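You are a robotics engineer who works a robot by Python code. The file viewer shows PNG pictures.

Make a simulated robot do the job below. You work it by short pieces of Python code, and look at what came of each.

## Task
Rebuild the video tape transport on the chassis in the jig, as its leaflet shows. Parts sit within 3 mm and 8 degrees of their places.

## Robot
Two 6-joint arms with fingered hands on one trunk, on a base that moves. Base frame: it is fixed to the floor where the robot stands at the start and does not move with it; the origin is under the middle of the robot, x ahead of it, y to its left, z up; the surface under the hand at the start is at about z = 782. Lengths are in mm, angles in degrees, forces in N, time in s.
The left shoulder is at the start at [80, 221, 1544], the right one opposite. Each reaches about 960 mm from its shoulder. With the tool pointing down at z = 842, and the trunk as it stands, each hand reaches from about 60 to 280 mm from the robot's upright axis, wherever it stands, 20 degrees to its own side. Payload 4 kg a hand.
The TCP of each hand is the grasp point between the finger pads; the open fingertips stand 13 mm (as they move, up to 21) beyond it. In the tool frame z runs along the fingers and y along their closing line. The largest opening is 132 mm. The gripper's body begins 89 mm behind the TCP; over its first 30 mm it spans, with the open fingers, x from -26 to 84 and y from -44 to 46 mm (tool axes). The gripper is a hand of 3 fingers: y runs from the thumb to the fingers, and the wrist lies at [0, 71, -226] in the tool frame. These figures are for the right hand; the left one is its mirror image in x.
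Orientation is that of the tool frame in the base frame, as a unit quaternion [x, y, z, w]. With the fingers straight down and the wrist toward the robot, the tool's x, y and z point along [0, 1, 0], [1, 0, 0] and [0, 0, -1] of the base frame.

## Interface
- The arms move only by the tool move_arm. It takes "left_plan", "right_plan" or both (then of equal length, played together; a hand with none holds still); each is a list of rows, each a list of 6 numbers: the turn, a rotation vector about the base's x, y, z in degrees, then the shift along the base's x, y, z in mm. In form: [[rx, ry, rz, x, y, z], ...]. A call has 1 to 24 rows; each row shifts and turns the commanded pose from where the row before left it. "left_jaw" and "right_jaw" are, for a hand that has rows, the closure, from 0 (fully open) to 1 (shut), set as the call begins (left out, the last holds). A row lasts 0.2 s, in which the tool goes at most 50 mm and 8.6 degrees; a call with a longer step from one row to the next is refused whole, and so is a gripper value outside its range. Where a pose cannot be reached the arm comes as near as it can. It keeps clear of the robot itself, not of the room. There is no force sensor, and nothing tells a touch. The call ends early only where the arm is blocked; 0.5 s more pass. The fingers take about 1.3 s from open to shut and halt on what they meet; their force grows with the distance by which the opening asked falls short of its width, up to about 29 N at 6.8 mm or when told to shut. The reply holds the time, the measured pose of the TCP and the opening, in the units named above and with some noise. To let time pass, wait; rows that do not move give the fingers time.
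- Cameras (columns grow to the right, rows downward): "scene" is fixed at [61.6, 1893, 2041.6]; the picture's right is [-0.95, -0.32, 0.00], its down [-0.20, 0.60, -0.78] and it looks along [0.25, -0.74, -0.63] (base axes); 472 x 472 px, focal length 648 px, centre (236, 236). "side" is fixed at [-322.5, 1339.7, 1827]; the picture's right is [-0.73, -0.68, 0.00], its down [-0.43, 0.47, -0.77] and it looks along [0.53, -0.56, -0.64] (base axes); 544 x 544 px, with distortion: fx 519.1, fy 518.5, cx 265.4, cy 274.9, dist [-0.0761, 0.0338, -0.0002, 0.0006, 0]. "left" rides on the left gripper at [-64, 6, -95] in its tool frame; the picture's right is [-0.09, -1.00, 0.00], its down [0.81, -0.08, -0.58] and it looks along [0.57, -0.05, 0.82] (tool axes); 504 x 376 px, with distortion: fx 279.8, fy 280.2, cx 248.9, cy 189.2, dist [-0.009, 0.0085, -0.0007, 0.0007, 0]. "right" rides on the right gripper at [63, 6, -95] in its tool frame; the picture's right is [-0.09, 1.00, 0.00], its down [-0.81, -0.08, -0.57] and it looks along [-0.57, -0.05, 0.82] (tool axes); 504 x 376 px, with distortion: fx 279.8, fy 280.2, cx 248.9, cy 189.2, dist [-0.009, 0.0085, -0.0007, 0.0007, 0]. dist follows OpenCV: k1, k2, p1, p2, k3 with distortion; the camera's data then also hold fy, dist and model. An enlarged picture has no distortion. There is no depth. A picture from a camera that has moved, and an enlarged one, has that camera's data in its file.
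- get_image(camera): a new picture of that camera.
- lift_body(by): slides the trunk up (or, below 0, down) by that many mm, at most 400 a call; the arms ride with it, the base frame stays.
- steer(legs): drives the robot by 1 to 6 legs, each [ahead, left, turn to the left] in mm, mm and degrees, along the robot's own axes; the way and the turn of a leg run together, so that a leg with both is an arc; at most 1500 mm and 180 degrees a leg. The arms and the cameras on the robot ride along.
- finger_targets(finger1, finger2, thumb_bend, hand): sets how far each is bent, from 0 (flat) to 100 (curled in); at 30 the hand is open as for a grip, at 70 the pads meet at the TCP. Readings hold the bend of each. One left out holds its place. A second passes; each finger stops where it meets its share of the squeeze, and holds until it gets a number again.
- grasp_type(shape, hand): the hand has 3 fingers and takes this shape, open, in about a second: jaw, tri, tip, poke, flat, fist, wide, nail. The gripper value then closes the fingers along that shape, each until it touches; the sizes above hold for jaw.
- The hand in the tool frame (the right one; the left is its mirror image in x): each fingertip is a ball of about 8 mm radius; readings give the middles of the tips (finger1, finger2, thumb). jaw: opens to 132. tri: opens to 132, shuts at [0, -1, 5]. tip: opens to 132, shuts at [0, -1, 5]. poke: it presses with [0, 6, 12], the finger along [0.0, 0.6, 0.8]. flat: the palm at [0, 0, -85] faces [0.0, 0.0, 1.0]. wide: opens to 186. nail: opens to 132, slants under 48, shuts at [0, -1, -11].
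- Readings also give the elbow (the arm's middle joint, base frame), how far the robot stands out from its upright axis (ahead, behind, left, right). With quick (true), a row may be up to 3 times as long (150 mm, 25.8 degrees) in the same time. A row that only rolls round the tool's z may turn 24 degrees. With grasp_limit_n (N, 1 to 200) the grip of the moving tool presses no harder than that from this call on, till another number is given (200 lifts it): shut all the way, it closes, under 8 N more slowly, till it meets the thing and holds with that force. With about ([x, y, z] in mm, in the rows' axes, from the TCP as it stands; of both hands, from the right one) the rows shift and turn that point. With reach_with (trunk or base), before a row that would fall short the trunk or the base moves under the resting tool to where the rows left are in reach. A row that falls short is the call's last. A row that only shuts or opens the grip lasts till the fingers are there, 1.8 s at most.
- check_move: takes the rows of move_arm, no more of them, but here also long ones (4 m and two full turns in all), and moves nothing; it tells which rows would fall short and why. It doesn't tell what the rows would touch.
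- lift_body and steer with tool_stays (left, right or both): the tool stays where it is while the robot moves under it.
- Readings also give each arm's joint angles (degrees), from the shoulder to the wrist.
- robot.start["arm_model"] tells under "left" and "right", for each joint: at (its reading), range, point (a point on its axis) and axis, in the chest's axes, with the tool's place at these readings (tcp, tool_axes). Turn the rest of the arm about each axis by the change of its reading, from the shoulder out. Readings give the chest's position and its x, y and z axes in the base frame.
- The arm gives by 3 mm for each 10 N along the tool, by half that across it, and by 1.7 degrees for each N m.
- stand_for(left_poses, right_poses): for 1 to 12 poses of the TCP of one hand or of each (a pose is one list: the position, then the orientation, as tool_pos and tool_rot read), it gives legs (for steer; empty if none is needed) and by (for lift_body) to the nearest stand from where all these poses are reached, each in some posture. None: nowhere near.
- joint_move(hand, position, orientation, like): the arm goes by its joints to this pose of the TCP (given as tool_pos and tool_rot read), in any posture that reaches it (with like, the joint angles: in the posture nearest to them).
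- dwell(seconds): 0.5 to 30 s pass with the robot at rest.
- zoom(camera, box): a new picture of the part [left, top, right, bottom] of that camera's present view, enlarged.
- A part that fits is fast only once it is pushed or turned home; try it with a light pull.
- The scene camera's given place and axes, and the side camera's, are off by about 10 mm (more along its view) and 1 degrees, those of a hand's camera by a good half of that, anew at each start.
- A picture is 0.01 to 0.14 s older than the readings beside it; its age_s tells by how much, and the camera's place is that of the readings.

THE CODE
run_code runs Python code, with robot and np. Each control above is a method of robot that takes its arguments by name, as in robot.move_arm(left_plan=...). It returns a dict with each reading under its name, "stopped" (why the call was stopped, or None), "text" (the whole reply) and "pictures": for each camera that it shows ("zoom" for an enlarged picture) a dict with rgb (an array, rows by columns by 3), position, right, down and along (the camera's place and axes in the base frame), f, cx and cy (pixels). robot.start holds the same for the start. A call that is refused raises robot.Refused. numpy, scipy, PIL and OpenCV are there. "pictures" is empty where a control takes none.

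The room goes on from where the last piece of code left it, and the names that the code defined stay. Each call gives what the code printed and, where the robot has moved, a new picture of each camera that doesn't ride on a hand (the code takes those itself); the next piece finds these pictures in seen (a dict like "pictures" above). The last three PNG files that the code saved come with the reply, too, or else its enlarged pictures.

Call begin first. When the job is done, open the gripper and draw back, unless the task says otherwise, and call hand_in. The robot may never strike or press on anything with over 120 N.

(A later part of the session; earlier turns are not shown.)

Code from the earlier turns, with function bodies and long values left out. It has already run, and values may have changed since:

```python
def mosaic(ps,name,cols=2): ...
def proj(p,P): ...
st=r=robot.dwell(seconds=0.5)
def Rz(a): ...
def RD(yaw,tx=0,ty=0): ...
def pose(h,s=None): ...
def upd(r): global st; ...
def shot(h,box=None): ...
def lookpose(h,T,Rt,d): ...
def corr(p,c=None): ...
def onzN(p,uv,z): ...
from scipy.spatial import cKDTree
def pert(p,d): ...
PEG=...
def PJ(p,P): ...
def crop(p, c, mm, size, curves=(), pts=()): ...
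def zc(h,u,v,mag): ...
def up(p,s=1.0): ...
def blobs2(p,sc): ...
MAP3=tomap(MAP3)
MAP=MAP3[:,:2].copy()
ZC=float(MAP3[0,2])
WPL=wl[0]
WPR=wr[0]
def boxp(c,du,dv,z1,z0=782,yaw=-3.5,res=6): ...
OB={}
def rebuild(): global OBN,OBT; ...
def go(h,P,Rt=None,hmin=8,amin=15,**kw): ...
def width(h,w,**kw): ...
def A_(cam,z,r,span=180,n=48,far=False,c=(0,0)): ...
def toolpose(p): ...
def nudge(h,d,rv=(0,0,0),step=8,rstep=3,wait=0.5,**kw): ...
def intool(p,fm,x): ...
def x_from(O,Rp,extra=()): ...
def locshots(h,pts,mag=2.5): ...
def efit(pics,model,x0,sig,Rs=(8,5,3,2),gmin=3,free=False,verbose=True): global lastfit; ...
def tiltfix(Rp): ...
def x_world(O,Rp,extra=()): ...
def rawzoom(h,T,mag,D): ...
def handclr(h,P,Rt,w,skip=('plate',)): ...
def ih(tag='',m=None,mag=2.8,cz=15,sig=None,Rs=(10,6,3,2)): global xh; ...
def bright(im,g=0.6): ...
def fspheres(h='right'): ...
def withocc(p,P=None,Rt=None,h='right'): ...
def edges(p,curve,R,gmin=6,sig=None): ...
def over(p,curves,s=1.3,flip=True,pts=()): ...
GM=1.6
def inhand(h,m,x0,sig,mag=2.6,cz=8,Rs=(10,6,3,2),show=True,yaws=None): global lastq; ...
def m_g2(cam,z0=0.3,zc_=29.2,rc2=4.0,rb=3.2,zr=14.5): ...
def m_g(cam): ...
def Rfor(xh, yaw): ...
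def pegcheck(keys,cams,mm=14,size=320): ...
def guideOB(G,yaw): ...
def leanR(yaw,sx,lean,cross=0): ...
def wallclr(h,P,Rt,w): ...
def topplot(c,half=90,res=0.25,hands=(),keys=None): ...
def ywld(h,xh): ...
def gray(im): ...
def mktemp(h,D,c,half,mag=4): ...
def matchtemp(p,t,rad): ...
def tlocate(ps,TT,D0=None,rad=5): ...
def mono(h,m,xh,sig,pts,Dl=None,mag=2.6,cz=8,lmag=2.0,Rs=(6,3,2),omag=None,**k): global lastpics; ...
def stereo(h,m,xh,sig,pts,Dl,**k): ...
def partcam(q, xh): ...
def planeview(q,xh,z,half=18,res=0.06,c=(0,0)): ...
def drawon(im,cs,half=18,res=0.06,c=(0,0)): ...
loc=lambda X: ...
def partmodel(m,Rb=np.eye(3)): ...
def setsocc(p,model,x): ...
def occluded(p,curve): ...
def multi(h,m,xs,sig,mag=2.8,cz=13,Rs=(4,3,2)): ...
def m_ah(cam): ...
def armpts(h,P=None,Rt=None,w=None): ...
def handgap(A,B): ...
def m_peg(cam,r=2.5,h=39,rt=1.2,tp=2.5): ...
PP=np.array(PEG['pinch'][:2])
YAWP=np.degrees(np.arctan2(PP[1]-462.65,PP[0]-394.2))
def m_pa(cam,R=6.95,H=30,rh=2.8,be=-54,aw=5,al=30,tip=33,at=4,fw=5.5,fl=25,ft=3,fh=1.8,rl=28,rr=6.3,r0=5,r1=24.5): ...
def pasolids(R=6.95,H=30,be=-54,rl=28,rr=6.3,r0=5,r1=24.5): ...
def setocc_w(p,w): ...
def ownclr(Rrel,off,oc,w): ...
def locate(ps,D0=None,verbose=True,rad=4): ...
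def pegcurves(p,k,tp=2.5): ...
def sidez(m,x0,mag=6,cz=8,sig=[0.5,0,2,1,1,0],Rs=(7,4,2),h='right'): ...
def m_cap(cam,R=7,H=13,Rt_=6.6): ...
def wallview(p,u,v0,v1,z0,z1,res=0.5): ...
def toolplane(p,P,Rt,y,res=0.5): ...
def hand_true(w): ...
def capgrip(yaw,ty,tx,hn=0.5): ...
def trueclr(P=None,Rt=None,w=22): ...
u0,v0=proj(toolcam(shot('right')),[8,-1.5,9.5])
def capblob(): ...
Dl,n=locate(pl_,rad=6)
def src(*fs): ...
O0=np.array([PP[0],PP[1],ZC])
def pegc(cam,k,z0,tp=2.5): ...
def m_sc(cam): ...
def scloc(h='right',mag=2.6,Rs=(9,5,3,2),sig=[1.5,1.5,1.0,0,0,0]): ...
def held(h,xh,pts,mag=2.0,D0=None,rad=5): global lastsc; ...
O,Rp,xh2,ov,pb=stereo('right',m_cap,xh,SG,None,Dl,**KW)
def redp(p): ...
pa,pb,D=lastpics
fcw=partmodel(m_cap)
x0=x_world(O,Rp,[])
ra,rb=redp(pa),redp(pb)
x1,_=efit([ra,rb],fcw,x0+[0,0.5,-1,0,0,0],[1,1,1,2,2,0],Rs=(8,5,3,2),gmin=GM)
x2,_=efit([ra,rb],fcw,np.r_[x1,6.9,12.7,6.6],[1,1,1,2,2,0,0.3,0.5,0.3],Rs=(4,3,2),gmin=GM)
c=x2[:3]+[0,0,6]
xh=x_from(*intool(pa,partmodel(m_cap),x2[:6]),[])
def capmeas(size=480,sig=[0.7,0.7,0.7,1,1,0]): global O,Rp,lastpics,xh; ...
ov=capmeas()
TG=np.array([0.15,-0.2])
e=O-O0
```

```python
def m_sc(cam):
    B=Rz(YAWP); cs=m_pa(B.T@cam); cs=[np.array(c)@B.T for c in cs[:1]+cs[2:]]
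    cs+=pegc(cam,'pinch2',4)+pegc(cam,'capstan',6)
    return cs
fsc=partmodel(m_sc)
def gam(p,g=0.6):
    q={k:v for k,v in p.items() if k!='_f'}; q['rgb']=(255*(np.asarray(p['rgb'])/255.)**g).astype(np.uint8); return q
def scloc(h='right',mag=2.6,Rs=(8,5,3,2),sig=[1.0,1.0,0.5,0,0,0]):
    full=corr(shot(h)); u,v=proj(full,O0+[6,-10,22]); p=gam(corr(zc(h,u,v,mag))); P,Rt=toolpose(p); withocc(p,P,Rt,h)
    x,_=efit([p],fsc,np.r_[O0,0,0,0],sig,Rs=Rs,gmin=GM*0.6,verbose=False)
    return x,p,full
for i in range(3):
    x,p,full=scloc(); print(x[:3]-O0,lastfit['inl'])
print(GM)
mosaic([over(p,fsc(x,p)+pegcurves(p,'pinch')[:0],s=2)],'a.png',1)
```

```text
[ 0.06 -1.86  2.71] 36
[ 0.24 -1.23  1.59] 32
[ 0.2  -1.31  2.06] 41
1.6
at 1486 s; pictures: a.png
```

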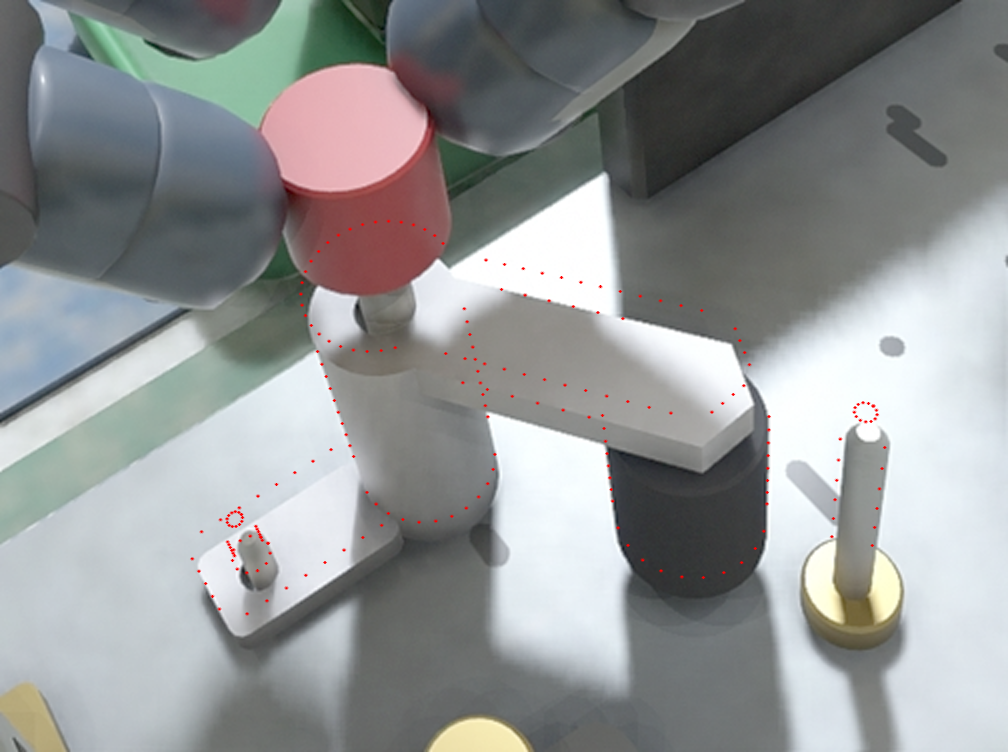

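```python
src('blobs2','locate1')
full=corr(shot('right')); u,v=proj(full,O0+[10,-14,18]); p=corr(zc('right',u,v,2.3))
b=blobs2(p,(p['f']/np.abs((ZC-p['position'][2])/p['along'][2]))/2.1); W=onzN(p,b,ZC)[:,:2]; dd,j=cKDTree(MAP).query(W)
for w,d_,j_ in zip(W,dd,j): print(w,MAP[j_],MAP[j_]-w,j_)
def tipc(p,X,r=12):
    u,v=PJ(p,X)[0]; g=np.asarray(p['rgb']).astype(float).mean(2); u0_,v0_=int(u)-r,int(v)-r; w=g[v0_:v0_+2*r+1,u0_:u0_+2*r+1]
    return w,(u0_,v0_)
Xc=np.array([PEG['capstan'][0],PEG['capstan'][1],ZC+29])
mosaic([over(gam(p),fsc(np.r_[O0,0,0,0],p),s=2,pts=[Xc])],'a.png',1)
```

```text
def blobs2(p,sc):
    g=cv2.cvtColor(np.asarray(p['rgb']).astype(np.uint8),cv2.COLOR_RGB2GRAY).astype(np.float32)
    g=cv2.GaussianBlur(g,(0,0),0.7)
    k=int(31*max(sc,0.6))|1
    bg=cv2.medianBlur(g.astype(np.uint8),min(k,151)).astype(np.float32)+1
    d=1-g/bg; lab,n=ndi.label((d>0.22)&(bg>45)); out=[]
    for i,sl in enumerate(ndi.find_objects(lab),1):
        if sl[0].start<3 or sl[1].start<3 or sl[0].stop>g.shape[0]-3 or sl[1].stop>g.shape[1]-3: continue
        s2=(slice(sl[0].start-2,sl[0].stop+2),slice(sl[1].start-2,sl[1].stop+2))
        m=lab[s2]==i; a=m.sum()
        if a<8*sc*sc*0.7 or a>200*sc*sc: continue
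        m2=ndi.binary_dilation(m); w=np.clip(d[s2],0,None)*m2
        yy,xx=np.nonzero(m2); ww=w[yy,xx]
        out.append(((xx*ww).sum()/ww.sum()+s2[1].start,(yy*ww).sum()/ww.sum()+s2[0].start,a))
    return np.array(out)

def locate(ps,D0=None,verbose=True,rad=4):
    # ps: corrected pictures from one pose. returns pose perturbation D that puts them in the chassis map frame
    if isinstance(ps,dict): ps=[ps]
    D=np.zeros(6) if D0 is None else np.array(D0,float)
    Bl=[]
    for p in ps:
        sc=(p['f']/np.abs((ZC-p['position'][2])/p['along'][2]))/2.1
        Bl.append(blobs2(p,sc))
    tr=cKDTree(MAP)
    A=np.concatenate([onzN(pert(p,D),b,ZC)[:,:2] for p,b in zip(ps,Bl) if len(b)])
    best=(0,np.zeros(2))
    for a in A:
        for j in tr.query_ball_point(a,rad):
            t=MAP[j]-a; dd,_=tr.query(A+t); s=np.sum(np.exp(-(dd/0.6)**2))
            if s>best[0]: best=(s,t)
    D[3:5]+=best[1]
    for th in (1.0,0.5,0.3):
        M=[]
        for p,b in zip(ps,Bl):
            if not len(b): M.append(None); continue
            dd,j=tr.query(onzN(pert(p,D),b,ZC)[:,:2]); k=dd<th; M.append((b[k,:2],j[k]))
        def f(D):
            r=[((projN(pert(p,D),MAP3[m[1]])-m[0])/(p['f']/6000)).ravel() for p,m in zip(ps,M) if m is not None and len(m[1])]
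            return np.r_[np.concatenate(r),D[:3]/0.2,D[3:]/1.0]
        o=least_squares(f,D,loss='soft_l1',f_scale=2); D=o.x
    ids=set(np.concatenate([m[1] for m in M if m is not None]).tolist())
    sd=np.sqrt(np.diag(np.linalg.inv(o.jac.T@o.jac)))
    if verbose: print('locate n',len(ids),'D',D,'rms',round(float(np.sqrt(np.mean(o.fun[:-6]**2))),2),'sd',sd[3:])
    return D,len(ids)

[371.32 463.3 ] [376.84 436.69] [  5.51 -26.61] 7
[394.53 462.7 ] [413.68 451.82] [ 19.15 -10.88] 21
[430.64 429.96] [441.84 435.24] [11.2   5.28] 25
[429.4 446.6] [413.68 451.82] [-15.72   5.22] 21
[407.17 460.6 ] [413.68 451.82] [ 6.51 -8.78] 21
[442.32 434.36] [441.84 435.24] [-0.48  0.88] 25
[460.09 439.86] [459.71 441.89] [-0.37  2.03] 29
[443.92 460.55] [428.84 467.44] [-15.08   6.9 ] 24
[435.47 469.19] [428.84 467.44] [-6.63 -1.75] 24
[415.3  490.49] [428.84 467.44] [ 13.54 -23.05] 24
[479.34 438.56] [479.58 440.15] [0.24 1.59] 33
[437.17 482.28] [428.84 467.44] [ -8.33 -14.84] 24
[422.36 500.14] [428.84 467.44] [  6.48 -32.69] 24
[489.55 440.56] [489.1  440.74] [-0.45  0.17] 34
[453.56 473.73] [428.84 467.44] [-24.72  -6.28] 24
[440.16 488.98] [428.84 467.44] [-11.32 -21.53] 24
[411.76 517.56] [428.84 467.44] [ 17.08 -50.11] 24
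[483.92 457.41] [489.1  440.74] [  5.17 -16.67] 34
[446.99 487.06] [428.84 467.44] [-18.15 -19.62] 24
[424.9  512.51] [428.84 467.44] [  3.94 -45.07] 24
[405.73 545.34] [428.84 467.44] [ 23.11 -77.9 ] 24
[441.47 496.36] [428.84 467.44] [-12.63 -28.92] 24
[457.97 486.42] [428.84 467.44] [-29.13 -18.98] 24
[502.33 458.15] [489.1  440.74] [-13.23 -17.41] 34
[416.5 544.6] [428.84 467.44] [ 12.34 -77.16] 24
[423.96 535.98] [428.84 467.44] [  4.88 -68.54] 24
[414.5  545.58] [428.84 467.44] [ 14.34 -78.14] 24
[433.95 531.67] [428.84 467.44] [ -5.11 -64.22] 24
at 1486 s; pictures: a.png
```

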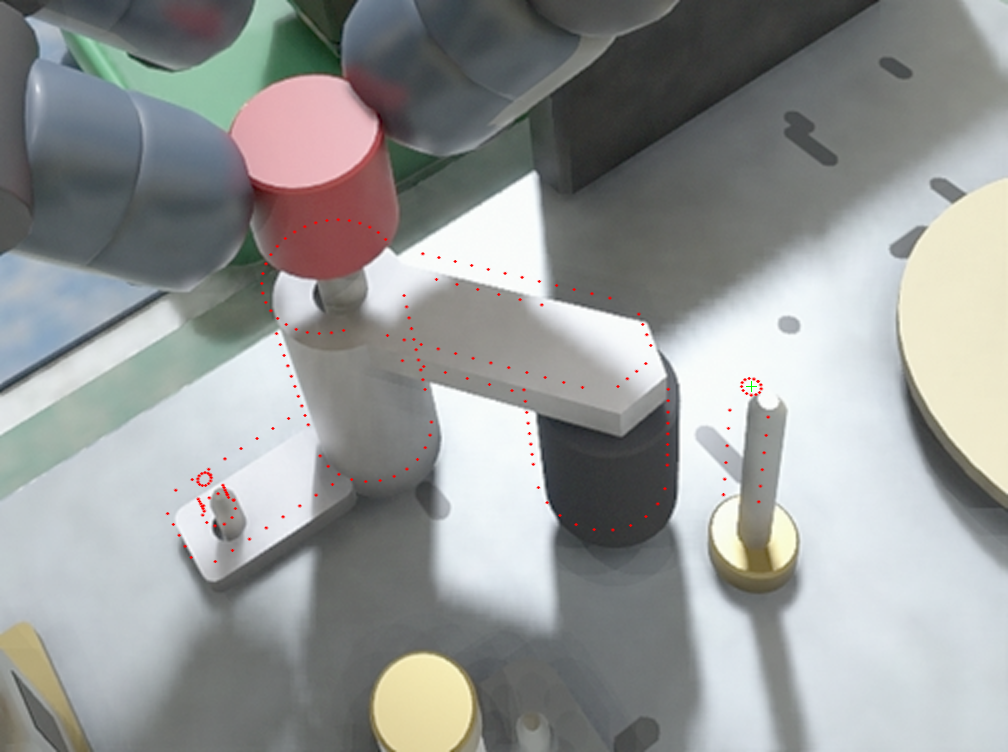

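```python
def scloc(h='right',mag=2.4,Rs=(5,3,2),sig=[1.0,1.0,0.6,0,0,0]):
    full=corr(shot(h)); u,v=proj(full,O0+[8,-12,20]); p=gam(corr(zc(h,u,v,mag))); P,Rt=toolpose(p); withocc(p,P,Rt,h)
    best=None
    for dx in (-1.8,0,1.8):
        for dy in (-2.4,-1.2,0,1.2,2.4):
            x,_=efit([p],fsc,np.r_[O0+[dx,dy,0],0,0,0],sig,Rs=Rs,gmin=GM*0.6,verbose=False)
            if best is None or lastfit['inl']>best[0]: best=(lastfit['inl'],x)
    x,_=efit([p],fsc,best[1],sig,Rs=(3,2),gmin=GM*0.6,verbose=False)
    return x,p,full
for i in range(2):
    x,p,full=scloc(); print(x[:3]-O0,lastfit['inl'])
mosaic([over(p,fsc(x,p),s=2,pts=[MAP3[29]+x[:3]-O0,MAP3[33]+x[:3]-O0,MAP3[21]+x[:3]-O0])],'a.png',1)
```

```text
[ 0.13 -1.38 -1.61] 97
[ 0.15 -1.35 -1.66] 95
at 1486 s; pictures: a.png
```

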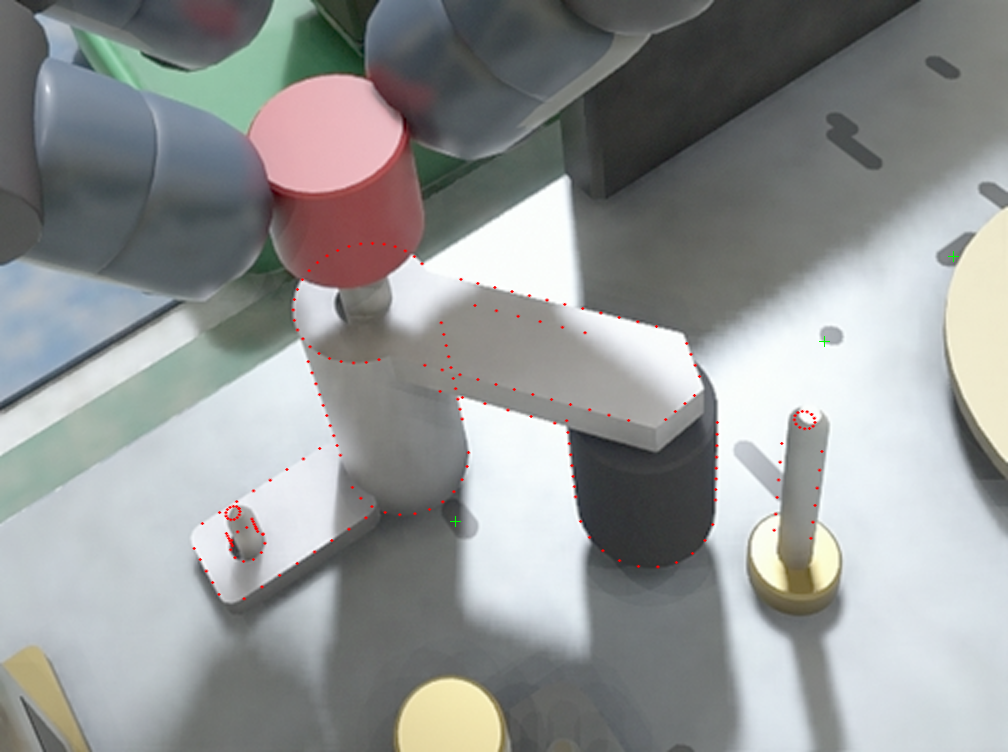

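```python
ov=capmeas(size=520); mosaic(ov,'a.png')
```

```text
scloc D [-0.14  1.36  1.64] 89
cap [ 0.35 -0.67 42.21] tilt [-0.73 -0.01] inl 26 pred [ 0.31 -0.69 42.15] slip [-0.05 -0.01 -0.05  0.01  0.29] tcp [417.7 464.8 876.4] 7.1
at 1486 s; pictures: a.png
```

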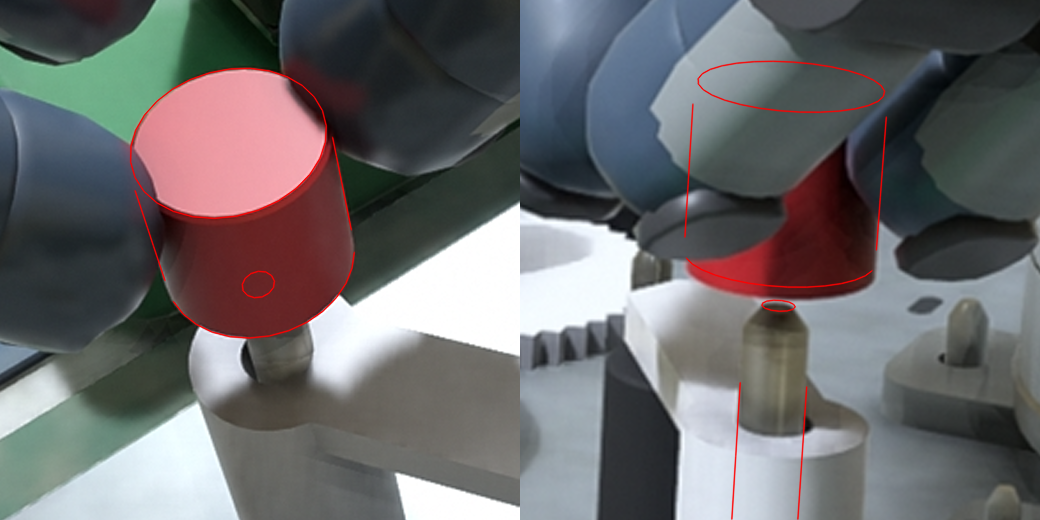

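```python
def m_capb(cam): return [A_(cam,0.1,7.0,70,22)]
fcb=partmodel(m_capb)
def capz(z0,size=500):
    pb=rawzoom('left',O0+[0,0,38],6,Dl); rb=redp(pb)
    best=None
    for dz in (-1.5,-0.75,0,0.75,1.5):
        x,_=efit([rb],fcb,np.r_[O0+[0,0,z0+dz],0,0,0],[0,0,2,0,0,0],Rs=(4,3,2),gmin=GM,verbose=False)
        if best is None or lastfit['inl']>best[0]: best=(lastfit['inl'],x)
    x=best[1]; print('cap base z-ZC %.2f inl %d'%(x[2]-ZC,best[0]),'tcp',pose('right')[0],st['right_gripper_width'])
    return x[2]-ZC,crop(pb,O0+[0,0,38],38,size,fcb(x,pb))[::-1,::-1]
z,i0=capz(41.5); capblob(); ims=[i0]
for zt in (38.5,35.5):
    nudge('right',[0,0,zt-z],[0,0,0],step=2)
    z,im=capz(zt); ims.append(im); b=capblob()
    if z-zt>1.2: print('HALT'); break
mosaic(ims+[b[:500,:500]],'a.png')
```

```text
cap base z-ZC 41.66 inl 10 tcp [417.7 464.8 876.4] 7.1
blob mm: centre 25.21 15.83  lower end 26.26 10.48 upper end 21.03 23.24 9388 [[12.5, 12.7, 4.6], [-12.3, 10.9, 5.6], [-0.5, -12.7, 4.1]] 7.1
cap base z-ZC 38.67 inl 20 tcp [417.6 464.6 872.7] 7.1
blob mm: centre 25.25 15.80  lower end 26.38 10.37 upper end 21.02 23.23 9393 [[12.5, 12.7, 4.6], [-12.3, 10.9, 5.6], [-0.5, -12.7, 4.1]] 7.1
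cap base z-ZC 35.41 inl 10 tcp [417.3 464.7 870.1] 7.1
blob mm: centre 26.82 18.33  lower end 26.36 10.54 upper end 29.24 28.22 13950 [[12.5, 12.7, 4.6], [-12.3, 10.9, 5.6], [-0.5, -12.7, 4.1]] 7.1
at 1489 s; pictures: scene, side, a.png
```

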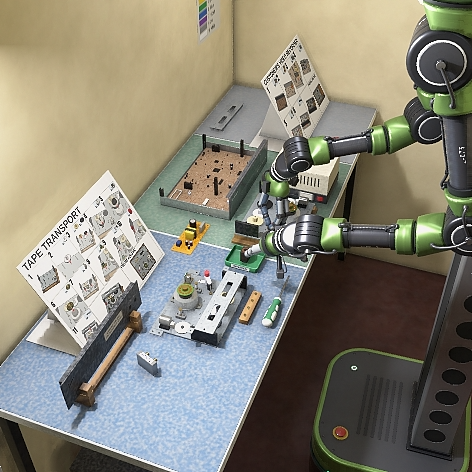

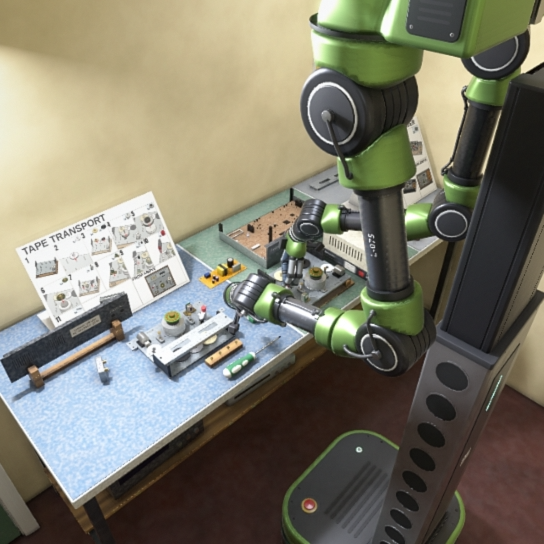

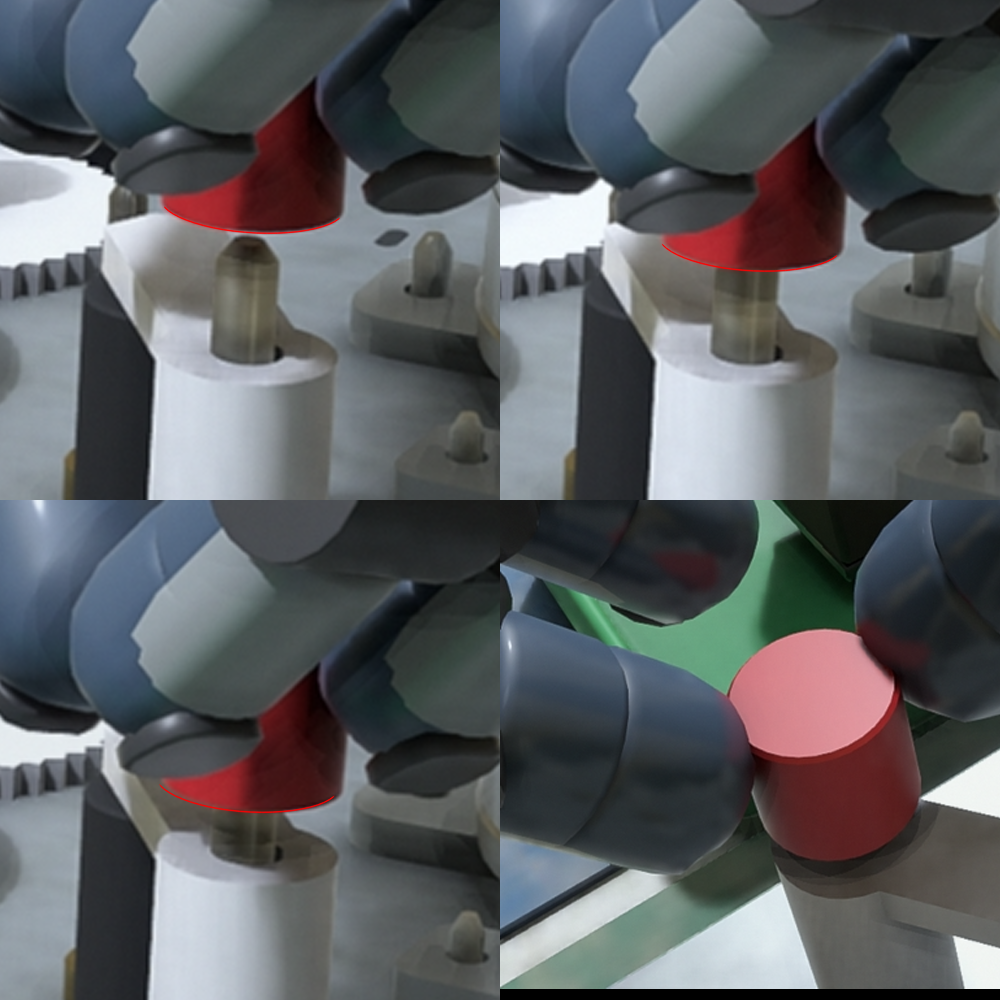

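```python
ims=[]
for zt in (32.5,30.2):
    nudge('right',[0,0,zt-z],[0,0,0],step=1.5)
    z,im=capz(zt); ims.append(im); b=capblob()
    if z-zt>1.0: print('HALT'); break
mosaic(ims+[b[:500,:500]],'a.png')
```

```text
cap base z-ZC 32.96 inl 11 tcp [417.9 464.  867.3] 7.1
blob mm: centre 25.50 15.63  lower end 26.80 10.69 upper end 21.10 22.85 8388 [[12.5, 12.7, 4.6], [-12.3, 10.9, 5.6], [-0.5, -12.7, 4.1]] 7.1
cap base z-ZC 29.86 inl 18 tcp [418.6 464.8 864.4] 7.1
blob mm: centre 27.06 18.52  lower end 26.65 10.56 upper end 28.97 28.31 13878 [[12.5, 12.7, 4.6], [-12.3, 10.9, 5.6], [-0.5, -12.7, 4.1]] 7.1
at 1491 s; pictures: scene, side, a.png
```

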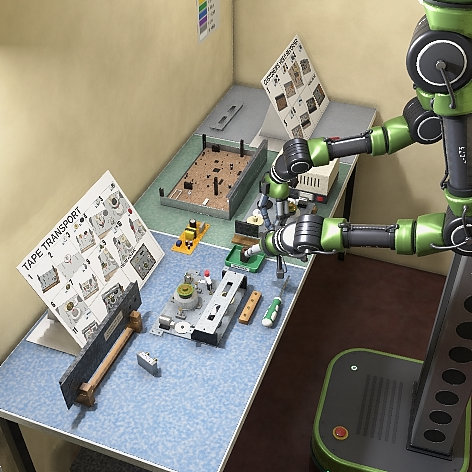

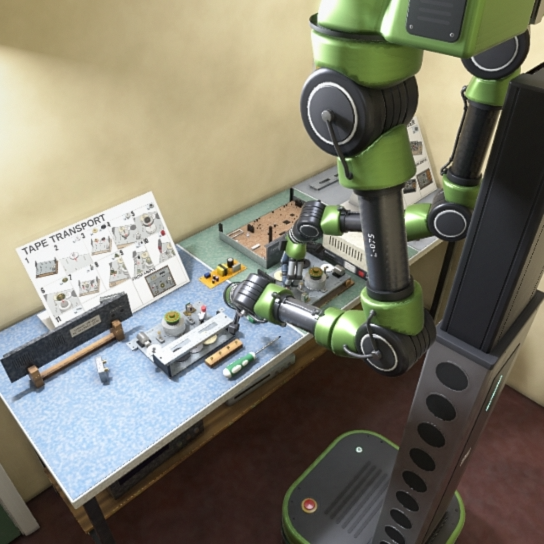

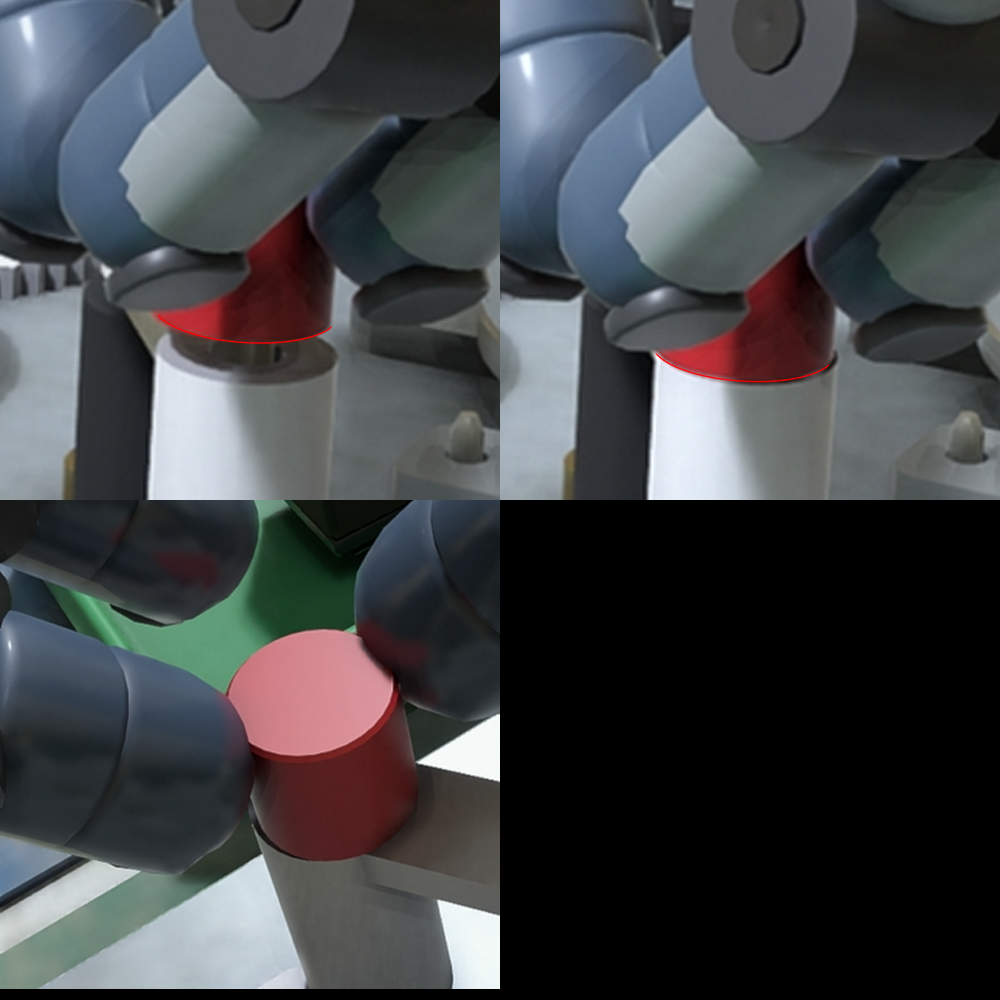

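```python
nudge('right',[0,0,-1.0],[0,0,0],step=1)
z,i1=capz(30); capblob()
nudge('right',[0,0,0.6],[0,0,0],step=1)
width('right',22); upd(robot.dwell(seconds=0.5))
z,i2=capz(30); print(st['right_fingertips']); b=up(zc('right',u0,v0,3),1.0)
mosaic([i1,i2,b],'a.png')
```

```text
cap base z-ZC 29.77 inl 14 tcp [418.4 465.2 862.5] 7.1
blob mm: centre 27.18 20.23  lower end 26.88 11.40 upper end 27.68 29.60 16799 [[12.5, 12.7, 4.6], [-12.3, 10.9, 5.6], [-0.5, -12.7, 4.1]] 7.1
cap base z-ZC 29.80 inl 15 tcp [418.3 465.1 863. ] 21.2
[[11.7, 19.0, 6.1], [-11.6, 19.2, 6.3], [0.3, -20.7, 3.7]]
at 1495 s; pictures: scene, side, a.png
```

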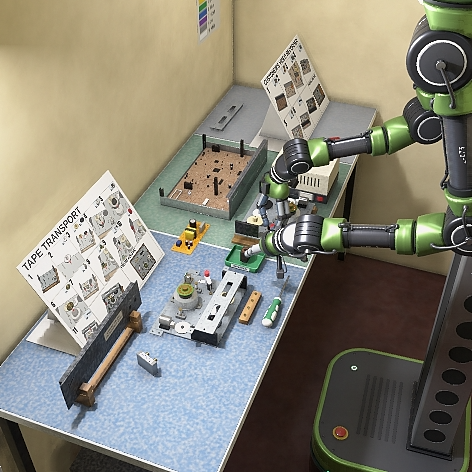

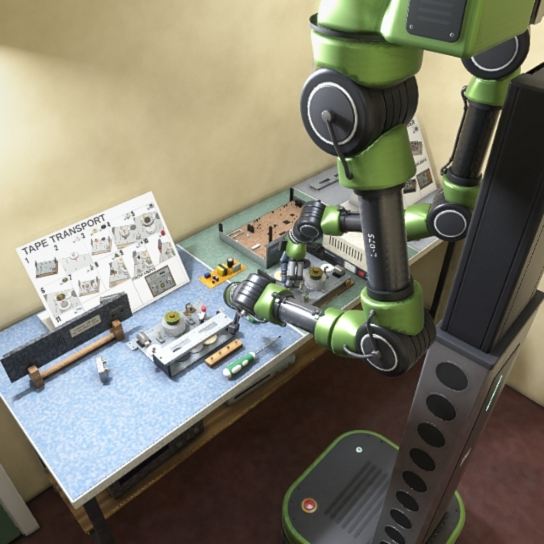

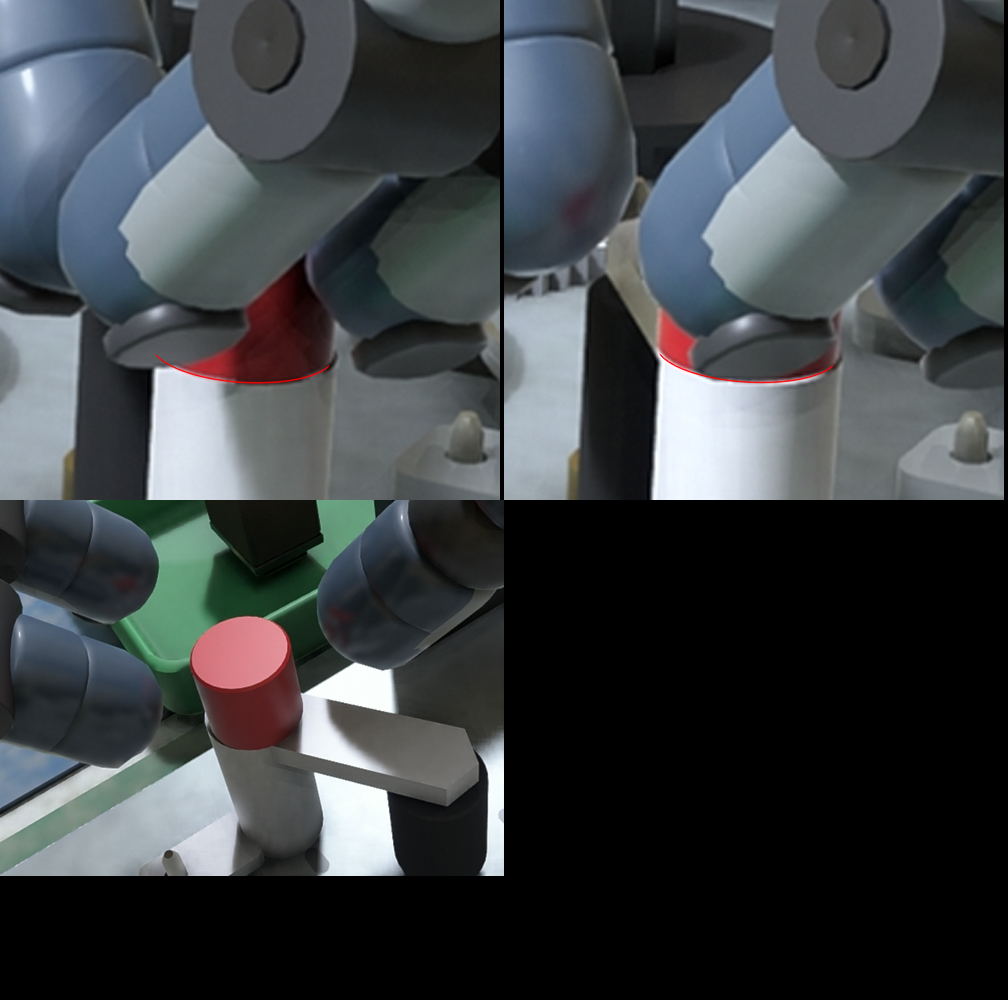

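```python
nudge('right',[0,0,25],[0,0,0],step=5)
z,i1=capz(30)
nudge('right',[0,0,45],[0,0,0],step=12)
pb=rawzoom('left',O0+[0,-30,25],3,Dl)
pa=rawzoom('right',O0+[0,-10,20],2.5,np.zeros(6))
mosaic([i1,up(pb),up(pa)],'a.png')
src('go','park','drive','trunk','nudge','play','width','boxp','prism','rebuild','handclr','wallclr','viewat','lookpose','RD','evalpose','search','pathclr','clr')
print({k:(np.round(v[0],0).tolist() if False else '') for k,v in OB.items()}.keys())
```

```text
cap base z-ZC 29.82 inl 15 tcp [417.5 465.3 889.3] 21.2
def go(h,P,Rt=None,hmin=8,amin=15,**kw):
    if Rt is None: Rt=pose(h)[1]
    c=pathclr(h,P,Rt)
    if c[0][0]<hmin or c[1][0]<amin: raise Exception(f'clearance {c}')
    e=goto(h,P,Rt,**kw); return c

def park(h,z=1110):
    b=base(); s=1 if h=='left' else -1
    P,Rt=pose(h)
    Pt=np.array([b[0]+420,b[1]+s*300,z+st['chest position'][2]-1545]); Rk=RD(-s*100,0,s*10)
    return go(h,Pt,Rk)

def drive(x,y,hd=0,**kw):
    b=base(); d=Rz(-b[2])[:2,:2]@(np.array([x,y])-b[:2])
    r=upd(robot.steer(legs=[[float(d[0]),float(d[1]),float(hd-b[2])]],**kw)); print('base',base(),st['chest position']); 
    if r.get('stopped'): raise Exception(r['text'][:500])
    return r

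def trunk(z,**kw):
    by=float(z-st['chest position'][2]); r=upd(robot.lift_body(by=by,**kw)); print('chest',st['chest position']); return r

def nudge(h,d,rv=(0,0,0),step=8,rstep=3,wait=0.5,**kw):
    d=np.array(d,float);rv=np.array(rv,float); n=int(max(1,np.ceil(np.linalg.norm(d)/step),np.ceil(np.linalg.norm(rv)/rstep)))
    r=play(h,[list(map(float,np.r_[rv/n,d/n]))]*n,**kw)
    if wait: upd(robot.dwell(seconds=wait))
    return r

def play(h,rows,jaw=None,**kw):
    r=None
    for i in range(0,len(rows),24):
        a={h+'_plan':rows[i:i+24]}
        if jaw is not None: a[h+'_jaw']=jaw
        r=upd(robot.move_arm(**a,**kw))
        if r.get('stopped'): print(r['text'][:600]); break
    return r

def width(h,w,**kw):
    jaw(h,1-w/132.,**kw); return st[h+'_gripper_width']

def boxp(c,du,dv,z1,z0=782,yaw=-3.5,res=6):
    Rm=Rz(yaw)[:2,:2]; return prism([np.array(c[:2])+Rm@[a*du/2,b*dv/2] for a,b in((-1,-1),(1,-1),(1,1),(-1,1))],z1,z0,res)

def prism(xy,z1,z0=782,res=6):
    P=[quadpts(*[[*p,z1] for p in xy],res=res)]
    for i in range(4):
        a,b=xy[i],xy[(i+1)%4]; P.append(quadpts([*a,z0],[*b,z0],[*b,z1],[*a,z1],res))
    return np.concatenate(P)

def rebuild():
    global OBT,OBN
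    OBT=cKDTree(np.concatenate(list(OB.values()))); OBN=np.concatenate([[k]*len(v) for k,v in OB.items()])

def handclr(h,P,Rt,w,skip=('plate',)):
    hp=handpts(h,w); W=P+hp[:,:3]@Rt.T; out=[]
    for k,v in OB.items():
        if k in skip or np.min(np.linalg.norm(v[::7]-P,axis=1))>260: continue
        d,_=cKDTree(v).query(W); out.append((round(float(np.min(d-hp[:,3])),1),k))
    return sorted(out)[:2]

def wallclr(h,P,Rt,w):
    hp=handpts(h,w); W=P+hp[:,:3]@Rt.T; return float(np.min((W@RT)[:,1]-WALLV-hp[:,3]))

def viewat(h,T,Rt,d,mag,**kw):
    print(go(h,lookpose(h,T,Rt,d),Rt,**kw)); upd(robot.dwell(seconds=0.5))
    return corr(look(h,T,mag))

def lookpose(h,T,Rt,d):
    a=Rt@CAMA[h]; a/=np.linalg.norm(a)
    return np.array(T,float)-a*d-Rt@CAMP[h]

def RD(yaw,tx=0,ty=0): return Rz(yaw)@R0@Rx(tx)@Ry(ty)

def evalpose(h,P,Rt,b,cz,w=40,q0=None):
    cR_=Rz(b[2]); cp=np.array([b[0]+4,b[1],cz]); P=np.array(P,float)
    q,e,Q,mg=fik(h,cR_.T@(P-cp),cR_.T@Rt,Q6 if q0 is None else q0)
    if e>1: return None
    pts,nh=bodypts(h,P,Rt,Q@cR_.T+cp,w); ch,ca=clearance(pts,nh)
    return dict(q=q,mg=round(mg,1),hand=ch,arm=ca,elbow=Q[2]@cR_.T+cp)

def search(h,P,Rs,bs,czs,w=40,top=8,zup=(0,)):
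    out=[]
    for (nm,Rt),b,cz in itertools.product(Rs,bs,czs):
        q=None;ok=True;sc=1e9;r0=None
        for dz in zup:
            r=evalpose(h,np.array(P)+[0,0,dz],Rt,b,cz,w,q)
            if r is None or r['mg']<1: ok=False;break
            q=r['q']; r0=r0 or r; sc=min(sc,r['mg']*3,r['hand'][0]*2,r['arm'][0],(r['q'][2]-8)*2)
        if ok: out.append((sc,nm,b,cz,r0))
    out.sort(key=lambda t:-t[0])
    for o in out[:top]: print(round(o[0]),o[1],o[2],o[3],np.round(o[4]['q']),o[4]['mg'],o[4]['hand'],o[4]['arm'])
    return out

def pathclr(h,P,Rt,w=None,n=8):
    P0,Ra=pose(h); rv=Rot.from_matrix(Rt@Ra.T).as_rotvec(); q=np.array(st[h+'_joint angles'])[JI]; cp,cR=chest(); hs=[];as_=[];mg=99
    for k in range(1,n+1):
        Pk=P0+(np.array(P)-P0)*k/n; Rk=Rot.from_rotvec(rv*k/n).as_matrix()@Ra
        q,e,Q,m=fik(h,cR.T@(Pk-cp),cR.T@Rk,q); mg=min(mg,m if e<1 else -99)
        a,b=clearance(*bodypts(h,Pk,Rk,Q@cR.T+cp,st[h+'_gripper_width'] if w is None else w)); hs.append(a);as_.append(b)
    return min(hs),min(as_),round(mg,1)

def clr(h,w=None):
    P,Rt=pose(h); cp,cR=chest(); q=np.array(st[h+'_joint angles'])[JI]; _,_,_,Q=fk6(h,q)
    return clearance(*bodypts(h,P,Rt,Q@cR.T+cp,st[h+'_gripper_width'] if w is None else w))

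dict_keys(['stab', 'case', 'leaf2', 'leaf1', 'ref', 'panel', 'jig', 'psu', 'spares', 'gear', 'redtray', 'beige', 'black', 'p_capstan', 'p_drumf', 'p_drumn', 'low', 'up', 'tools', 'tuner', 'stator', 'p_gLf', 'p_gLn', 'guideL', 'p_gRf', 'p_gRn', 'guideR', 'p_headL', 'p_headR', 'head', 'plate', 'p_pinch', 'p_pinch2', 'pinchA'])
at 1499 s; pictures: scene, side, a.png
```

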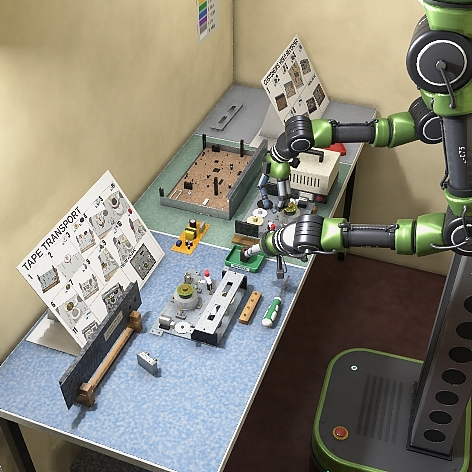

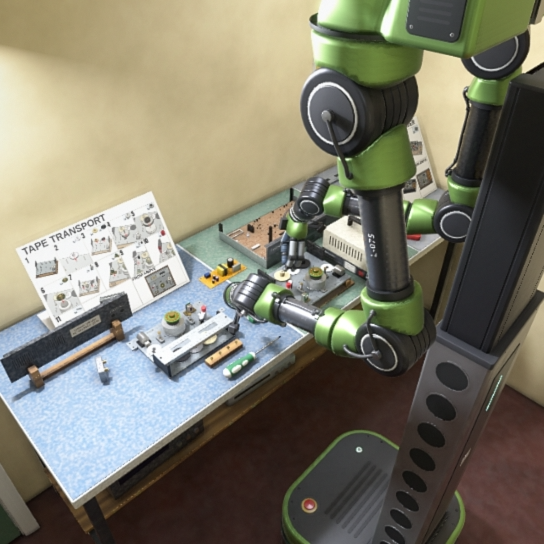

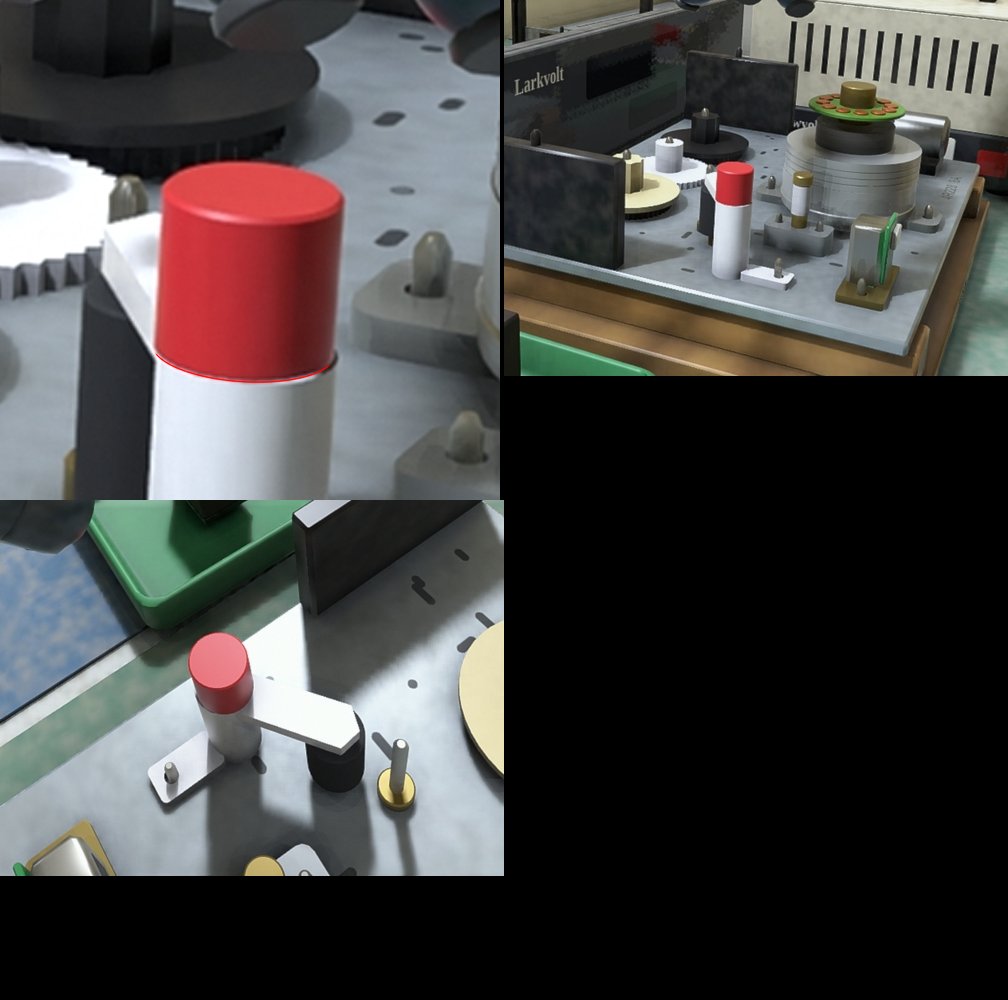

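```python
OB['cap']=boxp(PP,15,15,ZC+43.5,ZC+30,res=4); rebuild()
views=[]
pL=[rawzoom('left',W_,6,Dl) for W_ in (WPL,WPR)]
views.append(pL)
print(WPL,WPR)
ims=[crop(p,W_,24,400,pts=[W_])[::-1,::-1] for p,W_ in zip(pL,(WPL,WPR))]
print(go('right',[430,430,1000],RD(115,0,0)))
upd(robot.dwell(seconds=0.5))
f=corr(shot('right'))
mosaic(ims+[up(f)],'a.png')
```

```text
[490.73 475.07 862.14] [477.78 259.5  862.23]
((66, 'cap'), (251, 'stator'), 15.4)
at 1501 s; pictures: scene, side, a.png
```

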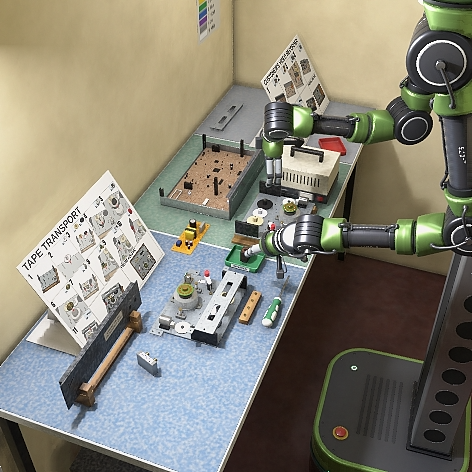

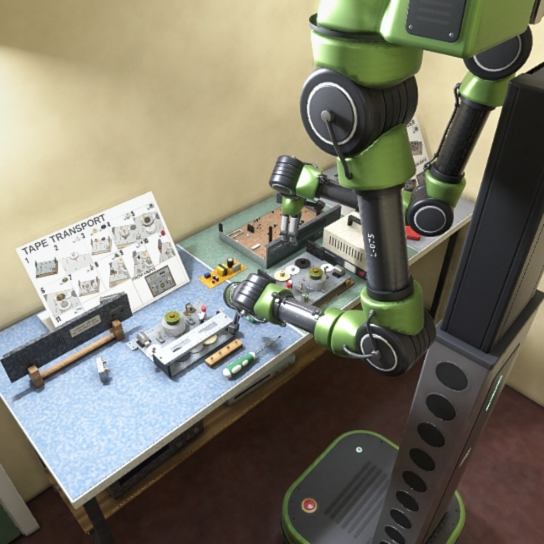

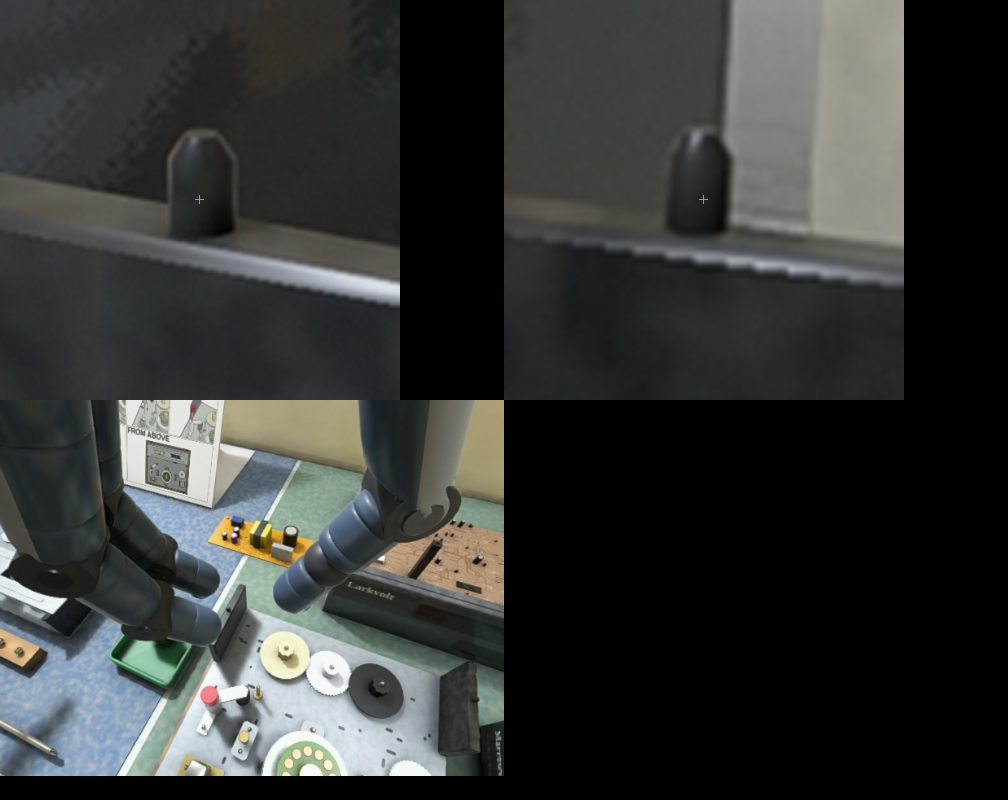

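```python
width('right',100)
def pinview(T,Rt,d):
    print(go('right',lookpose('right',T,Rt,d),Rt)); upd(robot.dwell(seconds=0.5))
    fu,ps=locshots('right',[[430,400,ZC],[430,320,ZC]],2.2); D,n=locate(ps,rad=5)
    return [rawzoom('right',W_,6,D) for W_ in (WPL,WPR)],D,pert(fu,D)
pR1,D1,f1=pinview([455,400,ZC+20],RD(100,0,-12),270)
ims=[crop(p,W_,24,400,pts=[W_])[::-1,::-1] for p,W_ in zip(pR1,(WPL,WPR))]
mosaic(ims+[up(f1)],'a.png')
```

```text
((67, 'stator'), (260, 'stator'), 16.2)
locate n 12 [0, 2, 4, 7, 12, 13, 14, 16, 18, 19, 29, 33] D [ 0.08  0.03 -0.1  -0.6   0.88  0.89] rms 0.36 sd [0.13 0.15 0.17]
at 1504 s; pictures: scene, side, a.png
```

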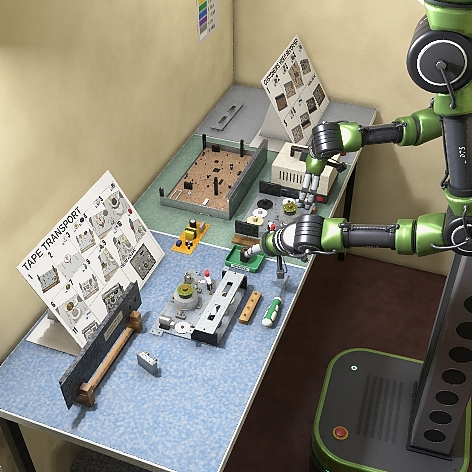

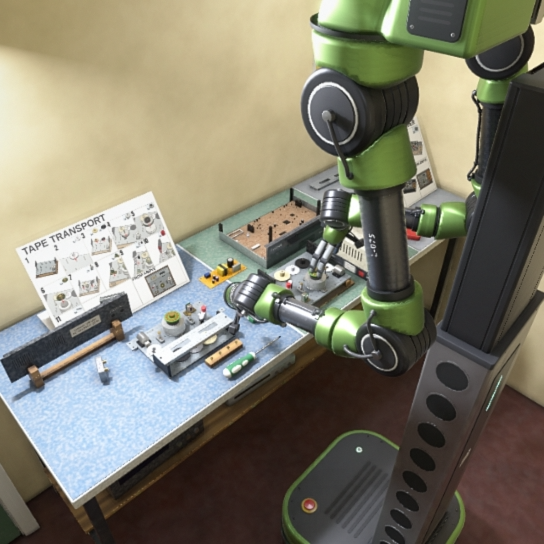

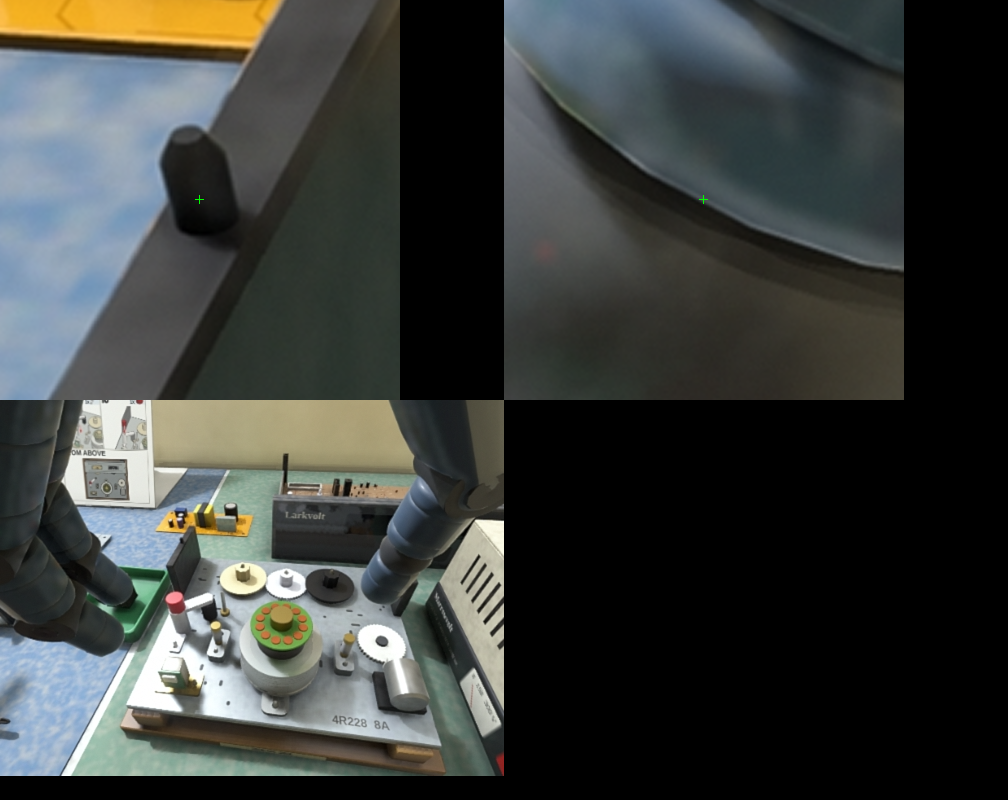

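```python
pR2,D2,f2=pinview([470,330,ZC+30],RD(90,0,5),260)
pR3,D3,f3=pinview([475,400,ZC+30],RD(140,0,15),270)
ims=[crop(p,W_,24,330,pts=[W_])[::-1,::-1] for pp_ in (pR2,pR3) for p,W_ in zip(pp_,(WPL,WPR))]
mosaic(ims,'a.png'); mosaic([up(f2),up(f3)],'b.png')
```

```text
((71, 'stator'), (261, 'stator'), 7.5)
locate n 18 [2, 4, 7, 10, 12, 13, 14, 16, 17, 18, 19, 20, 23, 29, 107, 108, 109, 110] D [ 0.24 -0.21 -0.07 -1.78  0.8  -0.25] rms 0.5 sd [0.07 0.07 0.1 ]
((86, 'stator'), (272, 'stator'), 9.7)
locate n 17 [0, 2, 4, 7, 14, 16, 17, 18, 20, 23, 24, 29, 102, 107, 108, 109, 110] D [ 0.29  0.08 -0.13 -0.97  0.61 -0.29] rms 0.72 sd [0.11 0.1  0.1 ]
at 1509 s; pictures: scene, side, a.png, b.png
```

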